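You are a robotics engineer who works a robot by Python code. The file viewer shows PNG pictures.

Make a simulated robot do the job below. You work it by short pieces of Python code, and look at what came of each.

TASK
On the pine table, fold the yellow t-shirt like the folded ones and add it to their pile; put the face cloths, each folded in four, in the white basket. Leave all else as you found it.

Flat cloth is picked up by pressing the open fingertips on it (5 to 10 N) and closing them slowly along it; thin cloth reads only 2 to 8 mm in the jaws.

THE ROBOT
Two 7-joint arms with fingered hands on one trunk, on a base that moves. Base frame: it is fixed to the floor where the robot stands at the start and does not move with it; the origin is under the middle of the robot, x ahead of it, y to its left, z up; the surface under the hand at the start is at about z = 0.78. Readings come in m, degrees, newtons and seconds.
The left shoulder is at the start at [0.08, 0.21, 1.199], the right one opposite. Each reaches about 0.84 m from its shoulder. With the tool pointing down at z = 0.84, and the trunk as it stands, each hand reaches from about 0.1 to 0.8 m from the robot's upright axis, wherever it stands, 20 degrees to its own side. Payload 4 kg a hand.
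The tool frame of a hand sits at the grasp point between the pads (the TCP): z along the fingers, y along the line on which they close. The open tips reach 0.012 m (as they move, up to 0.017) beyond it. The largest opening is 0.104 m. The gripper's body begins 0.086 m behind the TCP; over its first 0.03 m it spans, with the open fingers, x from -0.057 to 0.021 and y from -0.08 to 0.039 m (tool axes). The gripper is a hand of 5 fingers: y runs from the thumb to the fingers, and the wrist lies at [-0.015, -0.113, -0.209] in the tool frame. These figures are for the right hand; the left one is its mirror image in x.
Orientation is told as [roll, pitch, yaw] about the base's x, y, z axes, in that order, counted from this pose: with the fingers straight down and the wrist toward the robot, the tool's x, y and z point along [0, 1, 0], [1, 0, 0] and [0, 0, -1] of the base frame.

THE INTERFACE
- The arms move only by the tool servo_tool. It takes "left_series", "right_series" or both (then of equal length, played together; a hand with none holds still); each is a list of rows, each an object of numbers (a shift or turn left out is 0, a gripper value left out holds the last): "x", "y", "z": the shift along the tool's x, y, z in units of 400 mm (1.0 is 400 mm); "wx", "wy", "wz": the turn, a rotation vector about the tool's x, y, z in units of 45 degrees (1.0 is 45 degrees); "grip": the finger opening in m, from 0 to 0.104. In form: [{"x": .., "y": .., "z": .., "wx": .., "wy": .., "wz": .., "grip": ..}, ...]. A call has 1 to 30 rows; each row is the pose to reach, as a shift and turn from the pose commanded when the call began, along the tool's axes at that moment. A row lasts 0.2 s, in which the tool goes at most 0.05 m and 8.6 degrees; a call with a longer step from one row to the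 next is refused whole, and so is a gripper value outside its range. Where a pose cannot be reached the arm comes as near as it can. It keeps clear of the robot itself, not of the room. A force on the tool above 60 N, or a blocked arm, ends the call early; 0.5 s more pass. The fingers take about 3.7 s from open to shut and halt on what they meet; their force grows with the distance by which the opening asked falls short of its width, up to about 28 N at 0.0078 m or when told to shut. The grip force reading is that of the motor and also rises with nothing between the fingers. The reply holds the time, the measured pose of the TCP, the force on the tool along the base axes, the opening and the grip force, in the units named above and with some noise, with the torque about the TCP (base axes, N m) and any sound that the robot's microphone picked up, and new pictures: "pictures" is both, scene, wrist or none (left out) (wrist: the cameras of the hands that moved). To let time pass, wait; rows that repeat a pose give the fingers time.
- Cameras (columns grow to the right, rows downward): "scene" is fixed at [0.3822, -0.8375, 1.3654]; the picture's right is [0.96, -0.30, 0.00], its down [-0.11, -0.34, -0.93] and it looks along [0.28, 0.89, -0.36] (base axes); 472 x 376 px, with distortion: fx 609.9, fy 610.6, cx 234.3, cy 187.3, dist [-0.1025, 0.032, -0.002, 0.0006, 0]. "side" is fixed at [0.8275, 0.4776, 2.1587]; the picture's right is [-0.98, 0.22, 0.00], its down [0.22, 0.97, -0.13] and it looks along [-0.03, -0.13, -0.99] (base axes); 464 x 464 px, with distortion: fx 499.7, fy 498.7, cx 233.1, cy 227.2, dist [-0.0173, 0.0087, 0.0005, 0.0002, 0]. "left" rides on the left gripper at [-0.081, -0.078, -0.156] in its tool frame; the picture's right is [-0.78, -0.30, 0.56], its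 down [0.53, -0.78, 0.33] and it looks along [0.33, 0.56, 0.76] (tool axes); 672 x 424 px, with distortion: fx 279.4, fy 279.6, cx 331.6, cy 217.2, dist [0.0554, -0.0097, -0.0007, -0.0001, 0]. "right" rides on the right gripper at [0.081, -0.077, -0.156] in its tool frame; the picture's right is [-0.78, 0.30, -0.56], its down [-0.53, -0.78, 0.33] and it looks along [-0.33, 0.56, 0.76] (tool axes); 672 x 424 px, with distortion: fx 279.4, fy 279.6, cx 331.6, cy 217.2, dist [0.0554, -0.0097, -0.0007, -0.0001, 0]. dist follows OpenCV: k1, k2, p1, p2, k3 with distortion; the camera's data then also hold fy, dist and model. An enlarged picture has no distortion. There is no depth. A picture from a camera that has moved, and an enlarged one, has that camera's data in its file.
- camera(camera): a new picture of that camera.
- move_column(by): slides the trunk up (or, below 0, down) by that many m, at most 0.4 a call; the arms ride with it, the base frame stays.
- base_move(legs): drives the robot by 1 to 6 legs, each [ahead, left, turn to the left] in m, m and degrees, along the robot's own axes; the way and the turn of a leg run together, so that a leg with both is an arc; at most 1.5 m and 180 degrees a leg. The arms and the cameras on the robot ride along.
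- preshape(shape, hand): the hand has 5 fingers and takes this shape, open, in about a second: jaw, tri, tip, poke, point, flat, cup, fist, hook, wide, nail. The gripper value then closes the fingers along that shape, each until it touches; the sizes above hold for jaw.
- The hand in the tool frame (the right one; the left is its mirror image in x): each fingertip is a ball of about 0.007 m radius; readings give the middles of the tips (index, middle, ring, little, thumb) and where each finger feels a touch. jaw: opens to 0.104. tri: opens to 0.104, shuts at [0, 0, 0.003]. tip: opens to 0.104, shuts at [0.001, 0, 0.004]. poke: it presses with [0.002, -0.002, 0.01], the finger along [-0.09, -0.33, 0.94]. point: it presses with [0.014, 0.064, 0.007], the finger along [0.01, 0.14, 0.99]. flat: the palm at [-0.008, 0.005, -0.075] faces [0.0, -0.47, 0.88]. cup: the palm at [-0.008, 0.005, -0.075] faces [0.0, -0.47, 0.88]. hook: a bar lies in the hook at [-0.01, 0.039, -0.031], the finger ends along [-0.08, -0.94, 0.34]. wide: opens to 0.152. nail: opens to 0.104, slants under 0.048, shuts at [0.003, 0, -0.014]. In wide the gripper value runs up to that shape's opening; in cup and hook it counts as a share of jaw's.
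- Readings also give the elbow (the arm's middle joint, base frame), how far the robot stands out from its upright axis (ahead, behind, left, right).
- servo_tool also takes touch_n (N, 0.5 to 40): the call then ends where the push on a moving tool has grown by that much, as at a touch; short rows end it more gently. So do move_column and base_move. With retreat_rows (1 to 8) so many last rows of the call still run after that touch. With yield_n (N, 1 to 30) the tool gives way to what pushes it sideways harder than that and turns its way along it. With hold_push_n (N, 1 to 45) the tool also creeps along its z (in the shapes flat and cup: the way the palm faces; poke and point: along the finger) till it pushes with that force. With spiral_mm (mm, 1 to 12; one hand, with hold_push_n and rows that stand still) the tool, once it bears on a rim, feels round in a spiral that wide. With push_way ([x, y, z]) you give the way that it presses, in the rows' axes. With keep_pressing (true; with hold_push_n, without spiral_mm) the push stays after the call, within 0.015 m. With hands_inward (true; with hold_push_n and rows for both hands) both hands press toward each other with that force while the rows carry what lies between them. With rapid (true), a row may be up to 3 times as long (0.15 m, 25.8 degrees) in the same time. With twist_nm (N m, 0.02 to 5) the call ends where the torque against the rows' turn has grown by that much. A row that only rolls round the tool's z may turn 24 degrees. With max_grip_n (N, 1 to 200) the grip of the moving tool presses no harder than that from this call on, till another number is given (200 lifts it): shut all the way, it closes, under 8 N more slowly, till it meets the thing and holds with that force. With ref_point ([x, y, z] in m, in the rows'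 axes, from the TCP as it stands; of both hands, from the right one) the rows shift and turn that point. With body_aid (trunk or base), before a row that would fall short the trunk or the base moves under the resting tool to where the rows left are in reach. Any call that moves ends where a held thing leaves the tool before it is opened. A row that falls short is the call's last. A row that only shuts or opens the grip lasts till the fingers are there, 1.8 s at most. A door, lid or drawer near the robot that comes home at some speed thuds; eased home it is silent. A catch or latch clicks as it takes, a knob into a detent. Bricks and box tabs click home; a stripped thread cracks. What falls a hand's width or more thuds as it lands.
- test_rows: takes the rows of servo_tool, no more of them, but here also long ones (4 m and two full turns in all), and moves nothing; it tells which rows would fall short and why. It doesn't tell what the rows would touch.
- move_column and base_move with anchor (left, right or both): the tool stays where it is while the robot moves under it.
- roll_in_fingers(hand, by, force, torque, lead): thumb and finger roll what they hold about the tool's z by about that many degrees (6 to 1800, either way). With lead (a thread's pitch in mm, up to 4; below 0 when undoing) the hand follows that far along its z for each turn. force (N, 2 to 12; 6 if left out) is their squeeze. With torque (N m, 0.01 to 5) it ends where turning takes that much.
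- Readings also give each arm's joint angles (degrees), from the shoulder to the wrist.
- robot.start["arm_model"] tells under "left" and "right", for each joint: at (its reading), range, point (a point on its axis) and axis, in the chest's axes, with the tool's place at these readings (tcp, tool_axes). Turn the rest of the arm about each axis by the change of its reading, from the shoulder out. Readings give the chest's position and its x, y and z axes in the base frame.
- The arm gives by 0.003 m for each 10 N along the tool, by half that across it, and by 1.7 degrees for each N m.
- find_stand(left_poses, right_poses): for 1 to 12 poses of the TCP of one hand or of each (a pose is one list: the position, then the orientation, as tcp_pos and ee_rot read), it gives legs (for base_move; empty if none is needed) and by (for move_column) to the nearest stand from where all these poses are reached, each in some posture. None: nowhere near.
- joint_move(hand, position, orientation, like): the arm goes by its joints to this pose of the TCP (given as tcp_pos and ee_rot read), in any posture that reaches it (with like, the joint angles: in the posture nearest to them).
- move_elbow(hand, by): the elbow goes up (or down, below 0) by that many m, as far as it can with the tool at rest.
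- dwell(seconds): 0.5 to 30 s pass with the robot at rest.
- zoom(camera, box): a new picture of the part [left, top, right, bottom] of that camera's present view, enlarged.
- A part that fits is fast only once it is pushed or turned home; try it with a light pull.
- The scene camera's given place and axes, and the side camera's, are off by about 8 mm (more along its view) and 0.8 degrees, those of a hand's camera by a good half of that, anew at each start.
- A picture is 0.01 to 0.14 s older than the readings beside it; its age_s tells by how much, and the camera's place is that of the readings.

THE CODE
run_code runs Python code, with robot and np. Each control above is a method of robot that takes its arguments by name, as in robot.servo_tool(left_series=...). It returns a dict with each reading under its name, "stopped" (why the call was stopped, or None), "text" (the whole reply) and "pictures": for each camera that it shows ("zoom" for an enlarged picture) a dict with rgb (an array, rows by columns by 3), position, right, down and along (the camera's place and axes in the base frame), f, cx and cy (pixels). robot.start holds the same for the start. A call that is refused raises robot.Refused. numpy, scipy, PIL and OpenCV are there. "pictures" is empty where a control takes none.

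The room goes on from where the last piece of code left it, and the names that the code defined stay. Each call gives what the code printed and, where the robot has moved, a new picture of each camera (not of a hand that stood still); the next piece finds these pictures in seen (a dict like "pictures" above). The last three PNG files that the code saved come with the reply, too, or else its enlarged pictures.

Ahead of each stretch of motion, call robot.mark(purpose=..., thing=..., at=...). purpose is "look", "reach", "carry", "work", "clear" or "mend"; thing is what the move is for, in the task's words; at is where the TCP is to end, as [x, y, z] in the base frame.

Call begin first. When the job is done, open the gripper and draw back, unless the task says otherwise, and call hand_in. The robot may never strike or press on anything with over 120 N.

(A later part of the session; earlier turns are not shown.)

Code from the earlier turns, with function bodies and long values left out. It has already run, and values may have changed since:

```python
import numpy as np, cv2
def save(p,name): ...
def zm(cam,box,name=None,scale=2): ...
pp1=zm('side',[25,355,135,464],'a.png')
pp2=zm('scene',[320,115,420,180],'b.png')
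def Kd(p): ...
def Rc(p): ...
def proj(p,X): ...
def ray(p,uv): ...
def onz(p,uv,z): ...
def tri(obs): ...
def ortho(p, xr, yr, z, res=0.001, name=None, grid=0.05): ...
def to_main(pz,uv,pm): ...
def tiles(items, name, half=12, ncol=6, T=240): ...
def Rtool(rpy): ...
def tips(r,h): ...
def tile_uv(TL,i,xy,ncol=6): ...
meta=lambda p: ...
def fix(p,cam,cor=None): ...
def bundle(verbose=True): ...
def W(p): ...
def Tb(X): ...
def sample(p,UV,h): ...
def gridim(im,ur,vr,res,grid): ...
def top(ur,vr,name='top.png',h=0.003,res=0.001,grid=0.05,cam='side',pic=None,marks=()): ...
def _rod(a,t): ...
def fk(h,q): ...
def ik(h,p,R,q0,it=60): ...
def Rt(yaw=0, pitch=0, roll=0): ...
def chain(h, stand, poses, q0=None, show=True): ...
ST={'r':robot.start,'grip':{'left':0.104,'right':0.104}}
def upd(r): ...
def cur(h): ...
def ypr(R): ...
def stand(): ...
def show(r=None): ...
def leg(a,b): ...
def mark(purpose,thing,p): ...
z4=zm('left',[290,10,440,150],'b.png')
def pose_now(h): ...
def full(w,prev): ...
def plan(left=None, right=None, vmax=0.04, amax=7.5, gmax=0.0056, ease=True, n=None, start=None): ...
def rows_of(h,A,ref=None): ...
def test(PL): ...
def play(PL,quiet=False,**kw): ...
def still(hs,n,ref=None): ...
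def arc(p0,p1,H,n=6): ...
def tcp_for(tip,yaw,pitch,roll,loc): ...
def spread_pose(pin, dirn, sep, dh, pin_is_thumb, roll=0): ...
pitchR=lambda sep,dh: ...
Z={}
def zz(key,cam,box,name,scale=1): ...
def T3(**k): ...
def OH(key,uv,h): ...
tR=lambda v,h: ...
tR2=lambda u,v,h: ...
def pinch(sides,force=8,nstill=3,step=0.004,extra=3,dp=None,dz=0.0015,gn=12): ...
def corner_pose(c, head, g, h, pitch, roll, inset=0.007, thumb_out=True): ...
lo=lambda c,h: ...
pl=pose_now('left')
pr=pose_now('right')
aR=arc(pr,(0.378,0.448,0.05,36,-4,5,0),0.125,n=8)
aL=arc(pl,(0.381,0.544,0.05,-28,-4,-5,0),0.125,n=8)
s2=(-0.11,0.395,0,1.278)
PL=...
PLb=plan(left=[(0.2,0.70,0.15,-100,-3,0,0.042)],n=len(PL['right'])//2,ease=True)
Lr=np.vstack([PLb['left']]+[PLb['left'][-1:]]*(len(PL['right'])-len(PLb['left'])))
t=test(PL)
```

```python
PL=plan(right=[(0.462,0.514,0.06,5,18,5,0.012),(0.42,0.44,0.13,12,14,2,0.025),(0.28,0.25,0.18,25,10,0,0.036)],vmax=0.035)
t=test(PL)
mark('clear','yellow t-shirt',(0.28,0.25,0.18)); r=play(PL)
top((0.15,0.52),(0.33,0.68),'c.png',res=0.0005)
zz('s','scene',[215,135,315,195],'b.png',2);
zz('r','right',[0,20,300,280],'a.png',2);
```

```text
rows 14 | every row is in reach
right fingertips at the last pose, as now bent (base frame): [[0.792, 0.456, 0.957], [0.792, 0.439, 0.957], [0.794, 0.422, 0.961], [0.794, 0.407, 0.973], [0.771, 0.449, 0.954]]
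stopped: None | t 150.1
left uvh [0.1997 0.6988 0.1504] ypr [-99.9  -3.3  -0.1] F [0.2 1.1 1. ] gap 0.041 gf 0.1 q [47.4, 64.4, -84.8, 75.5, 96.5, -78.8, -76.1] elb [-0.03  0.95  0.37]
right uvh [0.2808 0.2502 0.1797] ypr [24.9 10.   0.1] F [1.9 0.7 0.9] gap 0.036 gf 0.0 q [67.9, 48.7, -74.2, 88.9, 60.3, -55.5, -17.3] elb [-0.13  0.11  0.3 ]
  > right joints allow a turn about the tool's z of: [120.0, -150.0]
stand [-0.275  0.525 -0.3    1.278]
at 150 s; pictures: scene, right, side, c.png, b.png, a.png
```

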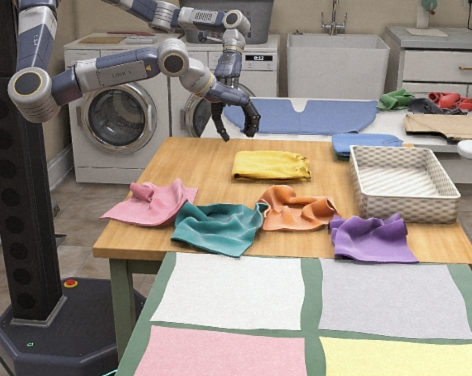

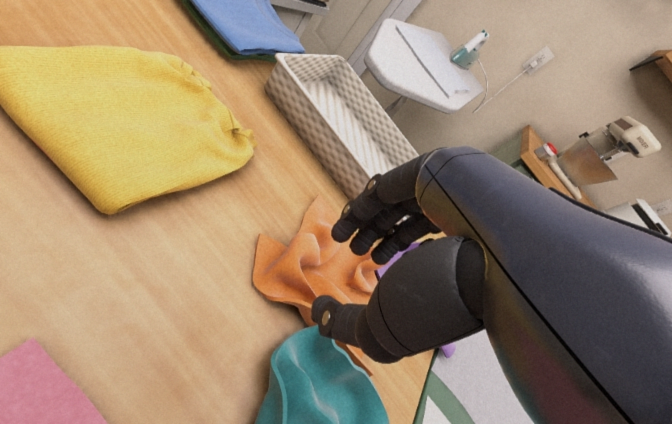

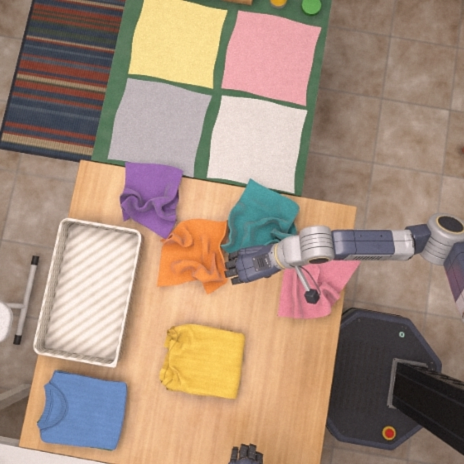

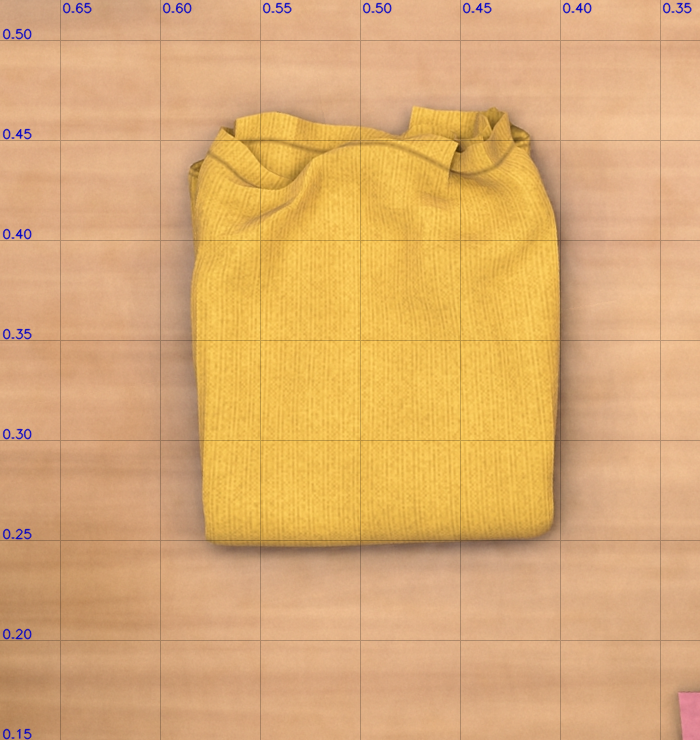

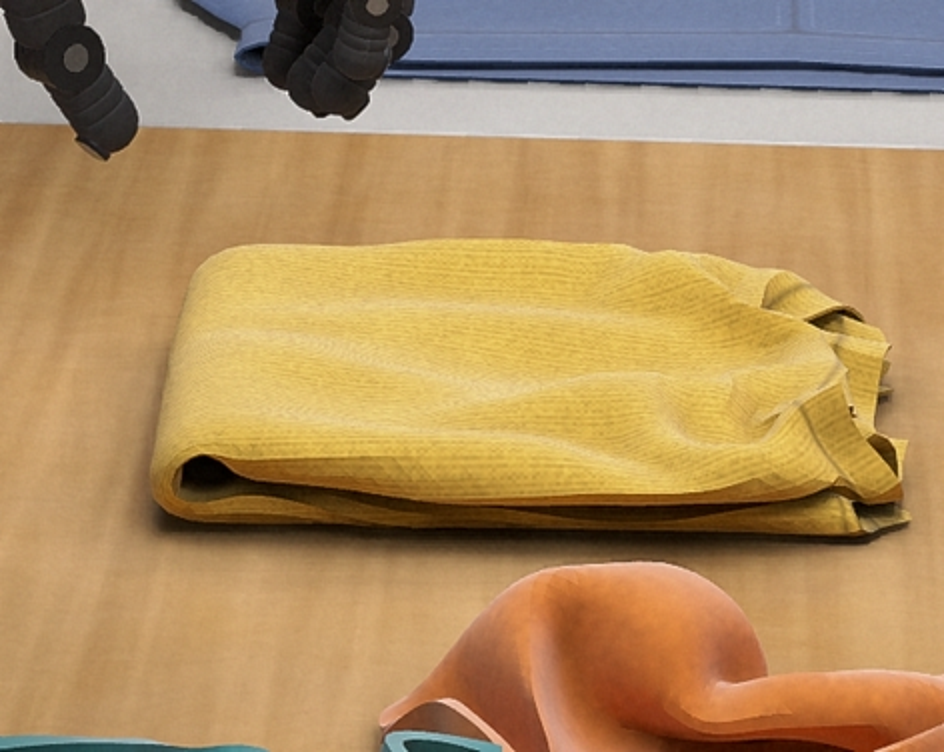

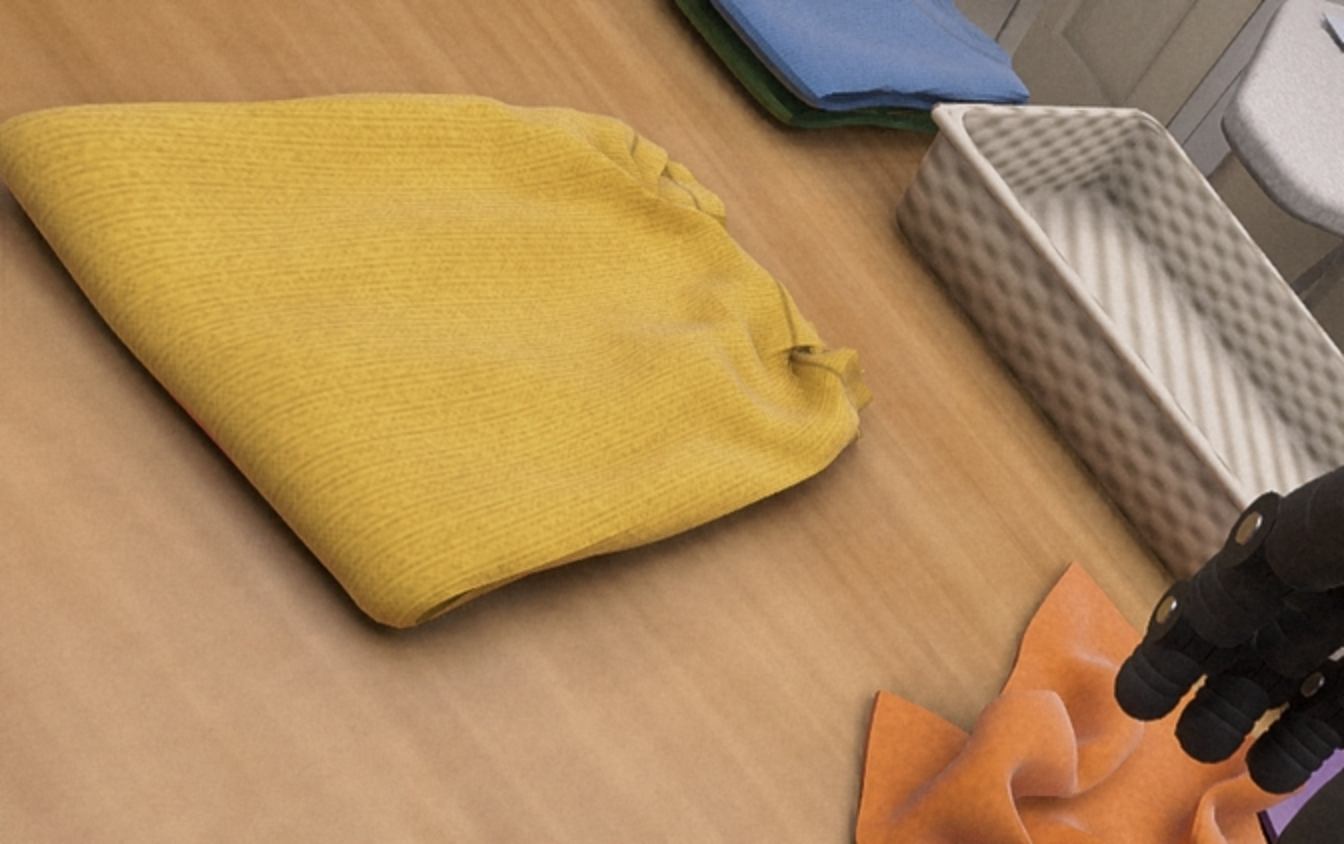

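```python
s0=stand(); lg=leg(s0,(-0.10,0.395,0)); print(lg)
mark('reach','yellow t-shirt',(0.255,0.488,0.02))
r=upd(robot.base_move(legs=[lg])); show(r)
zz('s','scene',[320,120,400,170],'b.png',2); zz('t','side',[25,355,135,464],'a.png',2);
```

```text
[0.17537376130868113, -0.12933150295953497, 0.3000000000000007]
stopped: None | t 152.4
left uvh [0.3749 0.5728 0.1505] ypr [-99.6  -3.3  -0.1] F [2.7 2.4 0.5] gap 0.041 gf 0.1 q [47.4, 64.4, -84.8, 75.6, 96.5, -78.8, -76.1] elb [0.14 0.82 0.37]
right uvh [0.4585 0.1243 0.1798] ypr [25.1  9.8  0.5] F [3.  2.2 0.7] gap 0.036 gf 0.1 q [67.8, 48.9, -74.0, 88.6, 60.8, -55.8, -17.3] elb [ 0.04 -0.02  0.3 ]
stand [-0.101  0.404 -0.2    1.278]
at 152 s; pictures: scene, right, left, side, b.png, a.png
```

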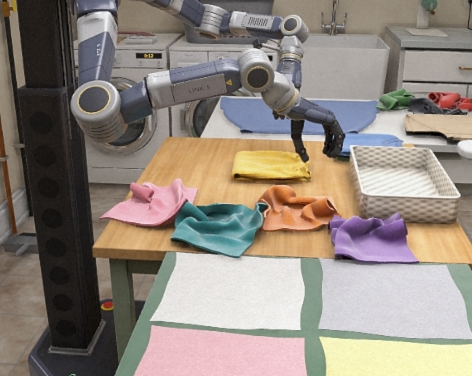

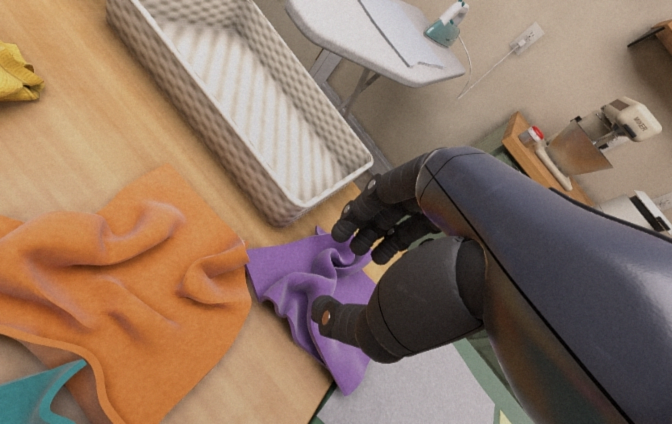

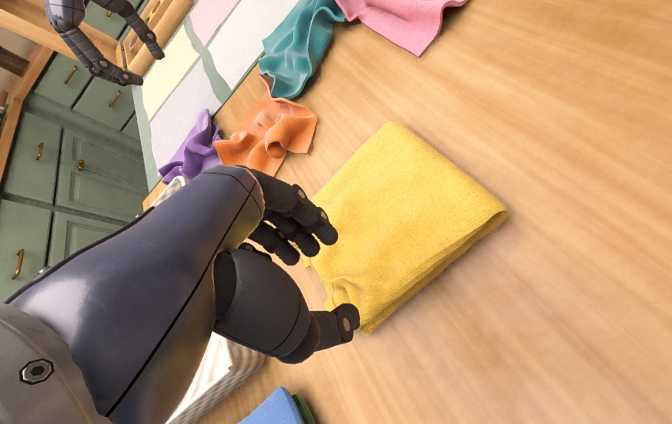

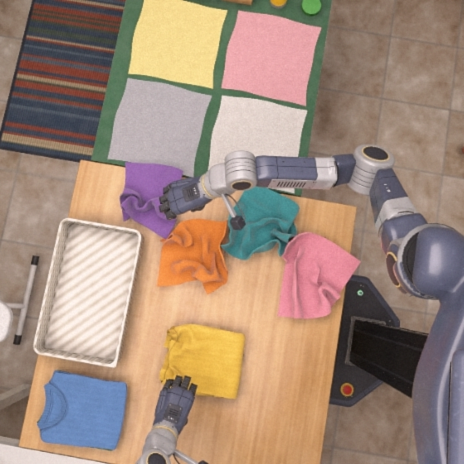

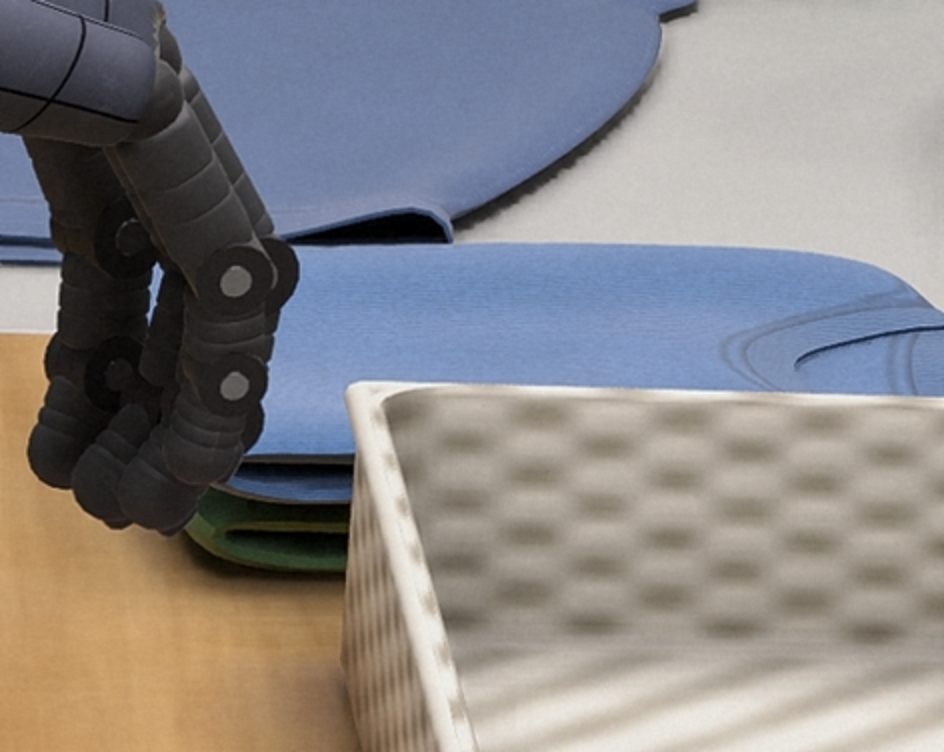

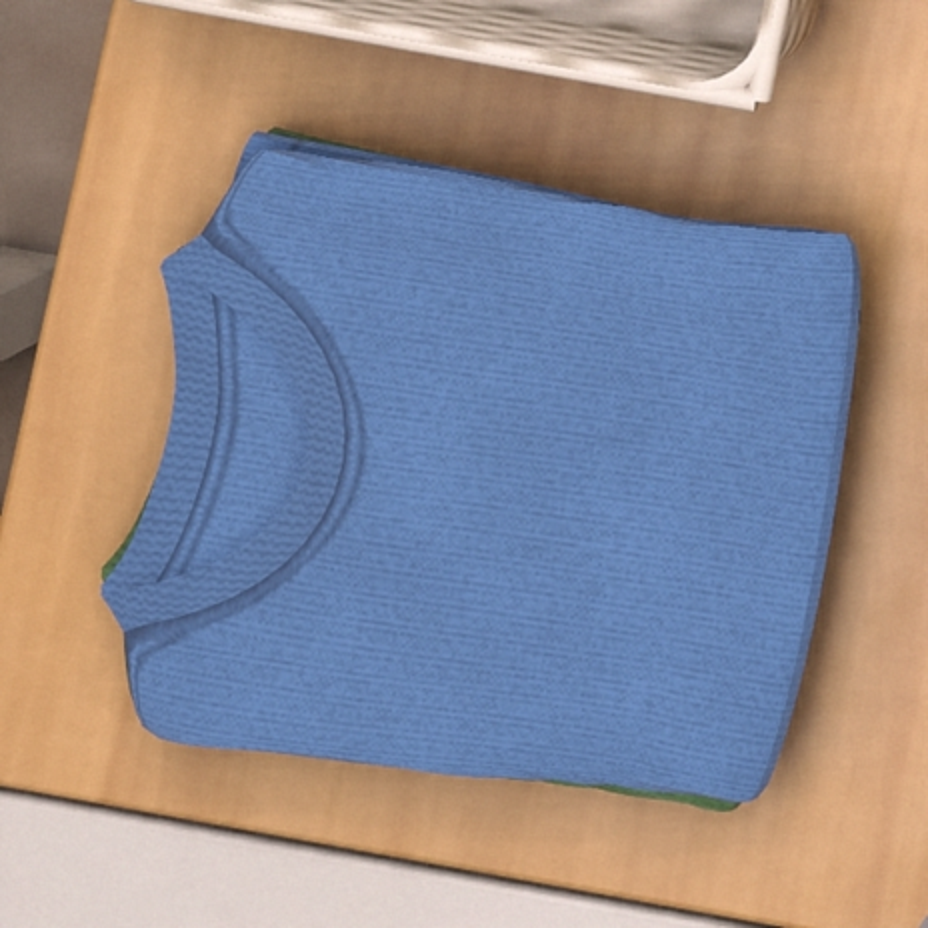

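```python
Z['p1']=(fix(pp1,'side'),2);Z['p2']=(fix(pp2,'scene'),2);Z['p4']=(fix(z4,'left'),2)
T3(p1=(101,591),p2=(783,319),p4=(381,292)); T3(p1=(850,238),p2=(172,420),p4=(1024,255)); T3(p1=(757,797),p2=(122,258),p4=(510,697)); T3(p1=(162,266),p4=(606,73)); T3(p1=(350,430),p2=(582,330),p4=(540,290))
print('basket rim'); T3(p1=(765,103),p2=(279,360))
fzL=(0.003,0.029,0.004)
g0=0.044
pk=tcp_for((0.237,0.494,0.0095),-178.5,-14,-4,fzL)+(g0,); print(np.round(pk,4))
PL=plan(left=[(0.31,0.52,0.13,-140,-8,-2,g0),(0.268,0.497,0.075,-172,-13,-4,g0),(pk[0],pk[1],pk[2]+0.018)+pk[3:]],vmax=0.035)
test(PL)
mark('reach','yellow t-shirt',pk); r=play(PL)
print(Tb(tips(r,'left')).round(4).tolist())
zz('s','scene',[205,125,315,195],'b.png',2);
```

```text
[0.7541 0.7226 0.0318] [np.float64(0.0009), np.float64(0.0006), np.float64(0.0008)]
[0.5447 0.5785 0.0372] [np.float64(0.0012), np.float64(0.0009), np.float64(0.0005)]
[0.5394 0.7476 0.0377] [np.float64(0.0003), np.float64(0.0007), np.float64(0.0005)]
[0.7553 0.6234 0.0337] [np.float64(0.0005), np.float64(0.0005)]
[0.6836 0.6709 0.0377] [np.float64(0.0095), np.float64(0.0039), np.float64(0.0079)]
basket rim
[0.5719 0.5366 0.0704] [np.float64(0.0004), np.float64(0.0004)]
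[ 2.640e-01  4.974e-01  2.060e-02 -1.785e+02 -1.400e+01 -4.000e+00
  4.400e-02]
rows 13 | every row is in reach
left fingertips at the last pose, as now bent (base frame): [[0.838, 0.7, 0.808], [0.832, 0.684, 0.807], [0.825, 0.67, 0.809], [0.816, 0.656, 0.82], [0.888, 0.675, 0.822]]
stopped: None | t 155.9
left uvh [0.2648 0.4986 0.0388] ypr [-178.5  -13.9   -4.1] F [1.8 1.1 0.8] gap 0.0429 gf 0.0 q [23.8, 60.7, -105.3, 78.8, 81.9, -84.8, -117.3] elb [0.21 0.74 0.36]
right uvh [0.4583 0.1242 0.1795] ypr [25.1  9.8  0.5] F [3.5 1.2 0.3] gap 0.036 gf 0.1 q [67.7, 48.9, -74.1, 88.5, 60.8, -55.7, -17.3] elb [ 0.05 -0.02  0.3 ]
  > left joints allow a turn about the tool's z of: [120.0, -130.0]
stand [-0.101  0.404 -0.2    1.279]
[[0.2367, 0.504, 0.028], [0.2379, 0.487, 0.0268], [0.2375, 0.47, 0.03], [0.2337, 0.4535, 0.0403], [0.2948, 0.4992, 0.0424]]
at 156 s; pictures: scene, left, side, b.png
```

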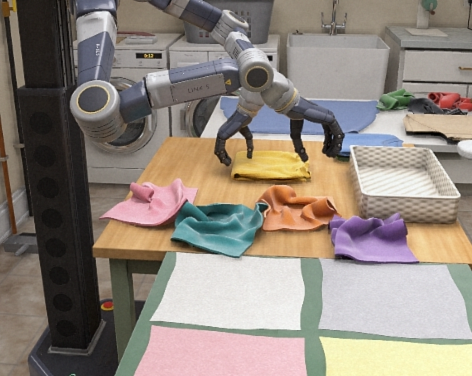

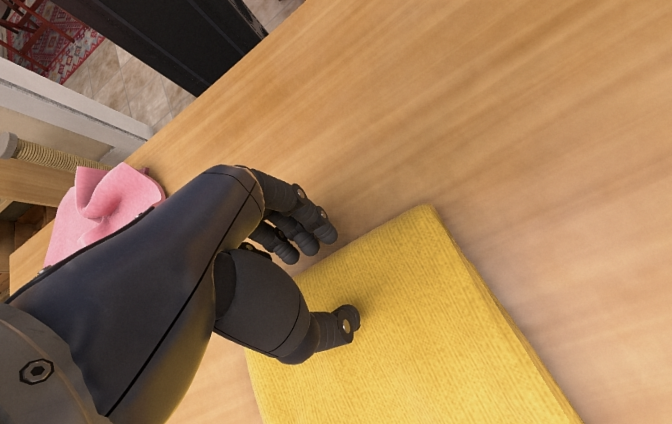

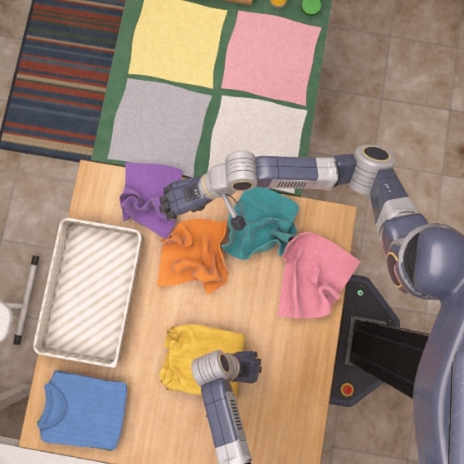

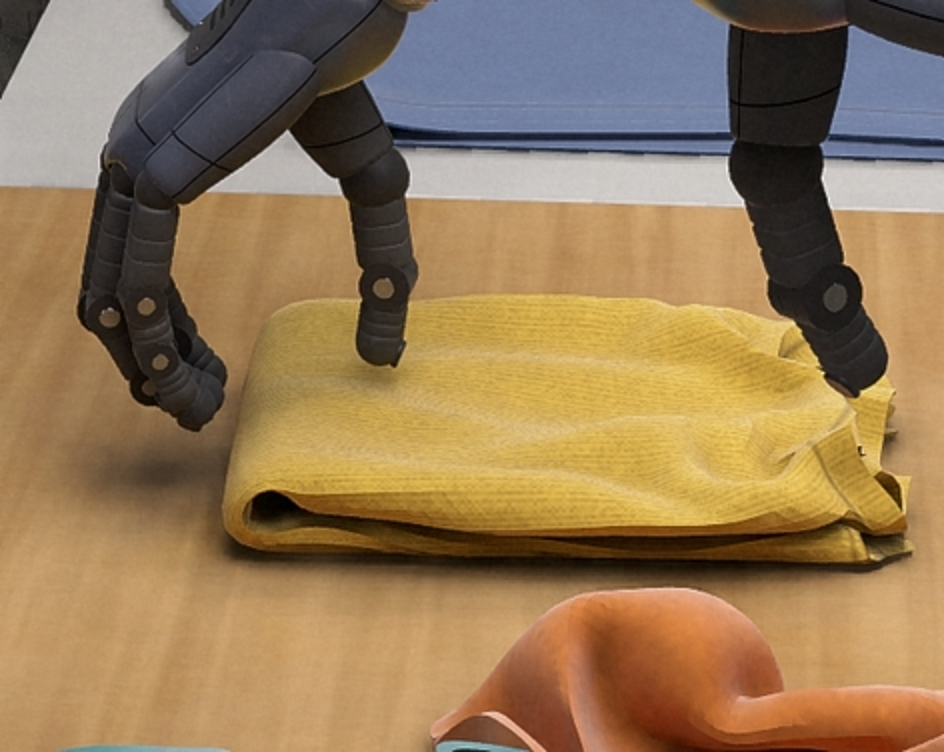

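```python
pin=(0.293,0.489,0.0178)
PL=plan(left=[spread_pose(pin,-178.5,0.058,-0.009,True,-4)],vmax=0.008)
mark('reach','yellow t-shirt',spread_pose(pin,-178.5,0.024,-0.009,True,-4))
r=play(PL,quiet=True); print(Tb(tips(r,'left')).round(4).tolist(), r['left_wrist_force'])
A=[np.array(spread_pose(pin,-178.5,s,-0.009,True,-4)) for s in np.linspace(0.054,0.026,8)]
for g in (0.007,0.003,0,0,0,0): q=A[-1].copy(); q[6]=g; A.append(q)
r=play({'left':np.array(A)},max_grip_n=14)
print(r['left_fingertips'])
zz('s','scene',[205,125,315,195],'b.png',2); zz('l','left',[230,170,470,370],'a.png',1);
```

```text
[[0.235, 0.4937, 0.0088], [0.2361, 0.4768, 0.0076], [0.236, 0.4597, 0.0109], [0.2334, 0.4433, 0.0216], [0.2943, 0.4889, 0.0166]] [1.3, 0.7, 3.8]
stopped: None | t 161.7
left uvh [0.2788 0.4883 0.0161] ypr [-178.5  -16.5   -3.8] F [1.2 1.5 1.5] gap 0.0082 gf 14.2 q [20.7, 58.5, -104.9, 73.9, 78.9, -81.6, -118.5] elb [0.21 0.72 0.35]
right uvh [0.4582 0.1242 0.1796] ypr [25.1  9.8  0.5] F [3.5 1.2 0.3] gap 0.036 gf 0.1 q [67.7, 48.9, -74.1, 88.5, 60.8, -55.7, -17.3] elb [ 0.05 -0.02  0.3 ]
  > left_mean force: [1.66, 1.71, -0.22]
  > right_mean force: [3.73, -0.19, 0.24]
  > left joints allow a turn about the tool's z of: [120.0, -130.0]
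stand [-0.101  0.404 -0.2    1.279]
[[-0.0047, 0.0098, 0.0037], [0.0114, 0.0104, 0.0036], [0.0278, 0.0067, 0.0004], [0.0429, 0.008, -0.011], [-0.002, -0.0057, 0.0018]]
at 162 s; pictures: scene, left, side, b.png, a.png
```

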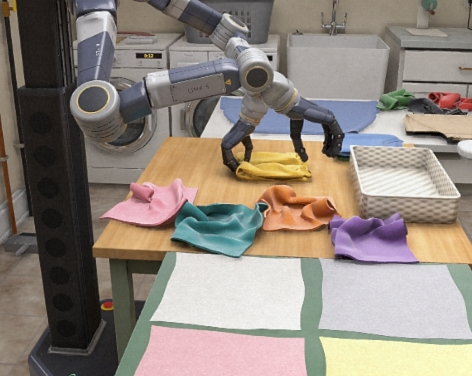

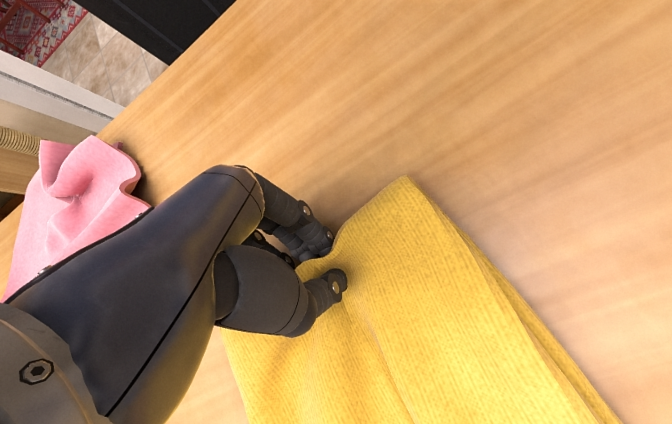

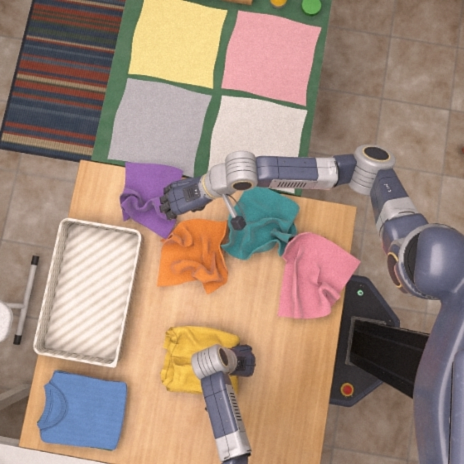

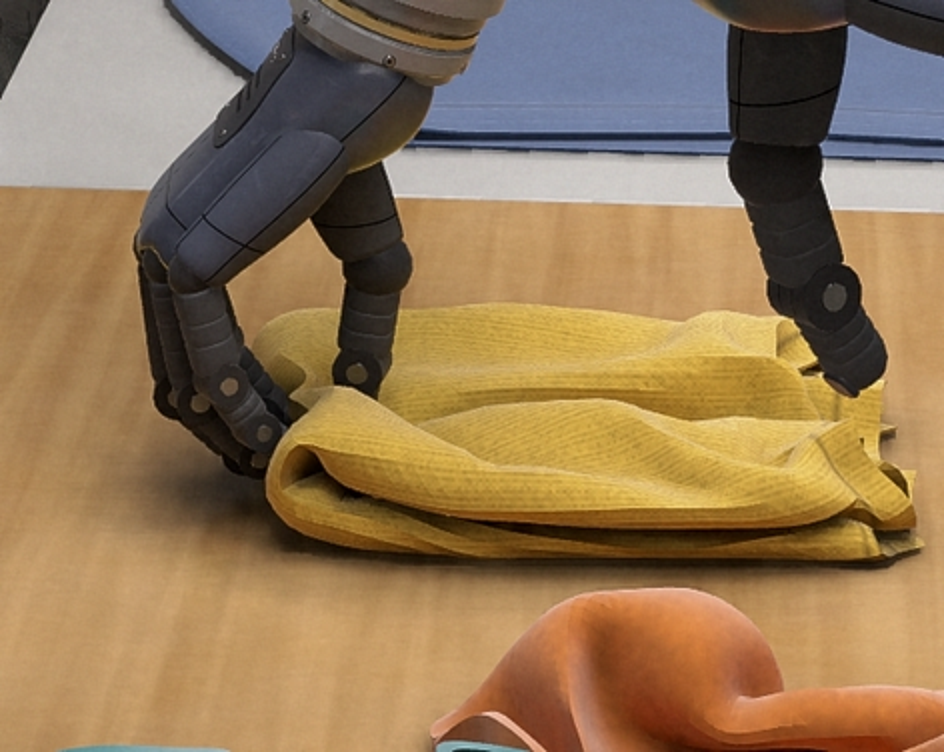

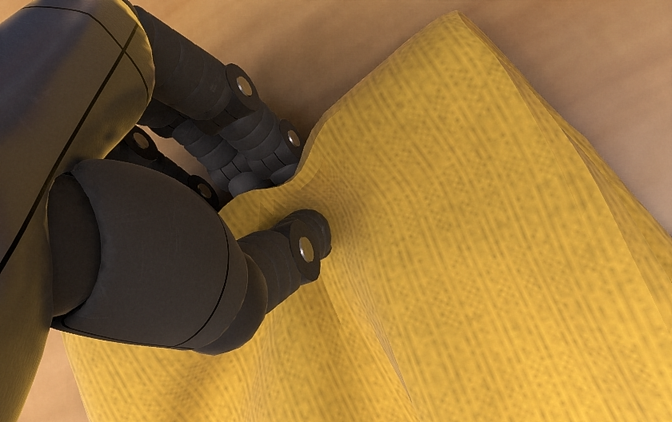

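```python
PL=plan(left=[(0.29,0.488,0.07,-178,-16,-3,0),(0.33,0.49,0.15,-176,-15,-1,0),(0.375,0.495,0.215,-170,-12,0,0),(0.39,0.50,0.25,-160,-8,0,0)],vmax=0.022)
test(PL)
mark('carry','yellow t-shirt',(0.56,0.665,0.06)); r=play(PL)
zz('s','scene',[205,50,345,195],'b.png',2); zz('r','right',[0,0,200,200],'a.png',1);
```

```text
rows 14 | every row is in reach
left fingertips at the last pose, as now bent (base frame): [[0.968, 0.643, 1.025], [0.966, 0.627, 1.026], [0.969, 0.61, 1.028], [0.967, 0.595, 1.041], [0.983, 0.64, 1.03]]
stopped: None | t 169.5
left uvh [0.3912 0.4997 0.2502] ypr [-159.9   -8.    -0.3] F [ 2.1  1.1 -1.1] gap 0.0078 gf 14.3 q [17.6, 82.2, -81.4, 58.5, 104.6, -106.9, -115.3] elb [0.25 0.72 0.46]
right uvh [0.4584 0.1243 0.1795] ypr [25.1  9.8  0.5] F [3.6 0.8 0.5] gap 0.036 gf 0.0 q [67.8, 48.9, -74.0, 88.7, 60.8, -55.8, -17.2] elb [ 0.04 -0.02  0.3 ]
  > left joints allow a turn about the tool's z of: [70.0, -260.0]
stand [-0.101  0.404 -0.2    1.278]
at 170 s; pictures: scene, left, side, b.png, a.png
```

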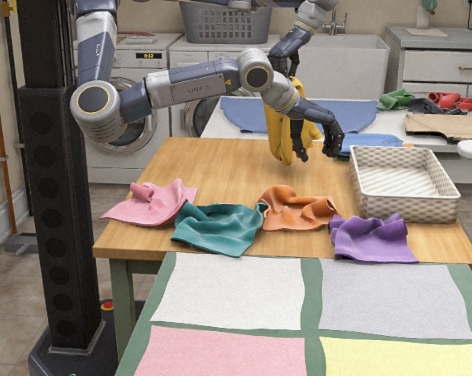

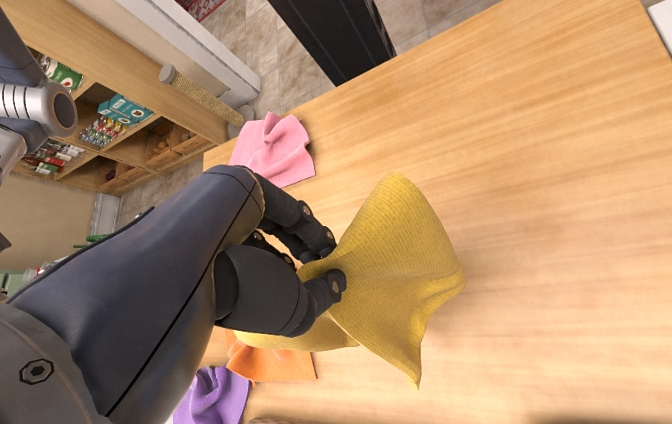

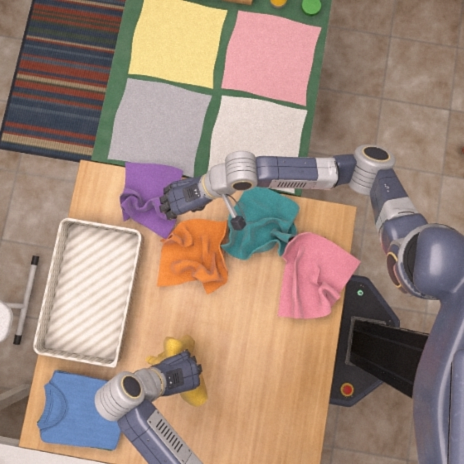

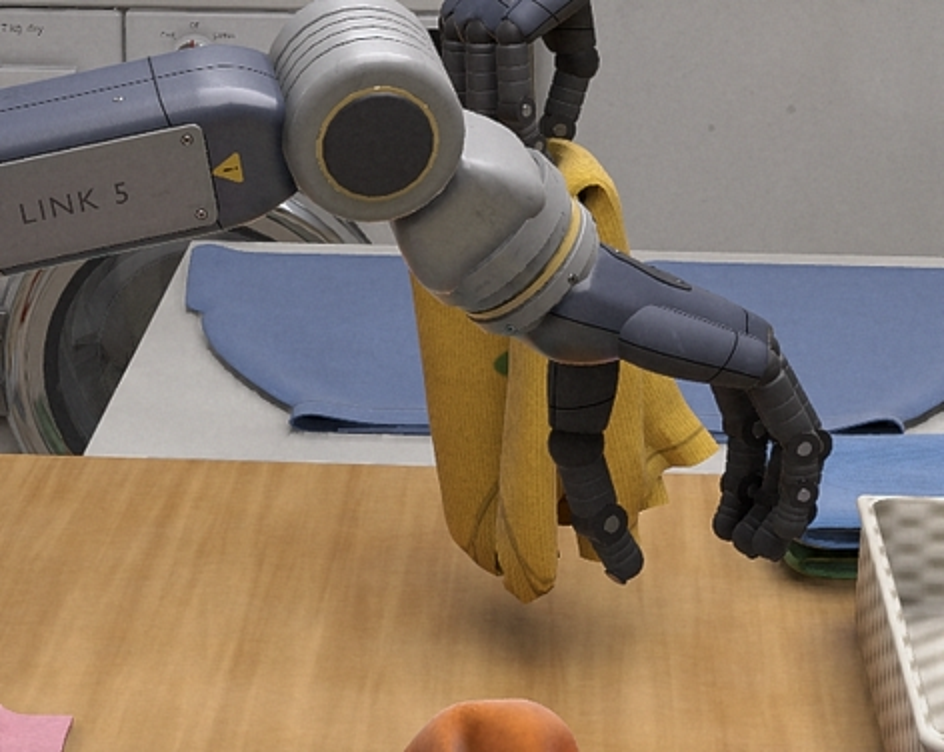

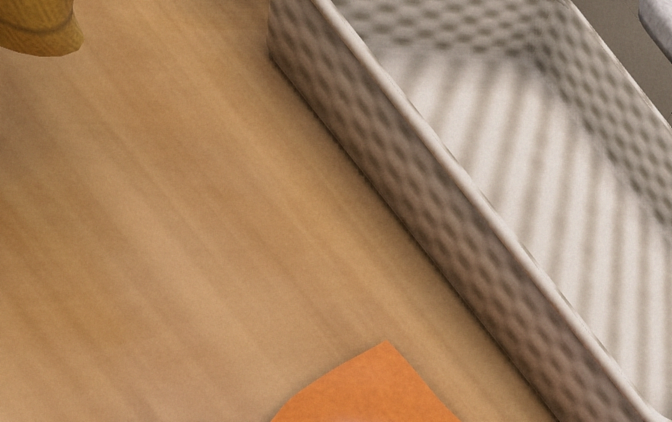

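```python
PL=plan(left=[(0.42,0.55,0.275,-120,-3,0,0),(0.48,0.61,0.29,-65,5,0,0),(0.56,0.655,0.295,-20,18,0,0),(0.64,0.665,0.295,0,30,0,0)],vmax=0.022,amax=6.5)
test(PL)
r=play(PL)
zz('s','scene',[290,30,430,175],'b.png',2); zz('l','left',[230,130,560,400],'a.png',2); zz('t','side',[0,330,160,464],'c.png',2);
```

```text
rows 28 | every row is in reach
left fingertips at the last pose, as now bent (base frame): [[1.278, 0.687, 1.077], [1.284, 0.701, 1.078], [1.286, 0.72, 1.078], [1.287, 0.736, 1.089], [1.266, 0.697, 1.072]]
stopped: None | t 180.1
left uvh [0.6397 0.6652 0.2946] ypr [ 0.1 30.3 -0.3] F [1.4 1.9 0.9] gap 0.0074 gf 14.0 q [42.9, 68.1, -75.2, 70.3, 26.4, -36.0, 41.7] elb [0.17 0.81 0.38]
right uvh [0.4583 0.1249 0.1798] ypr [25.1  9.8  0.5] F [ 2.6  1.  -0.6] gap 0.036 gf 0.1 q [67.8, 48.9, -74.1, 88.7, 60.8, -55.8, -17.3] elb [ 0.04 -0.02  0.3 ]
  > left joints allow a turn about the tool's z of: [10.0, -120.0]
stand [-0.101  0.404 -0.2    1.279]
at 181 s; pictures: scene, left, side, b.png, a.png, c.png
```

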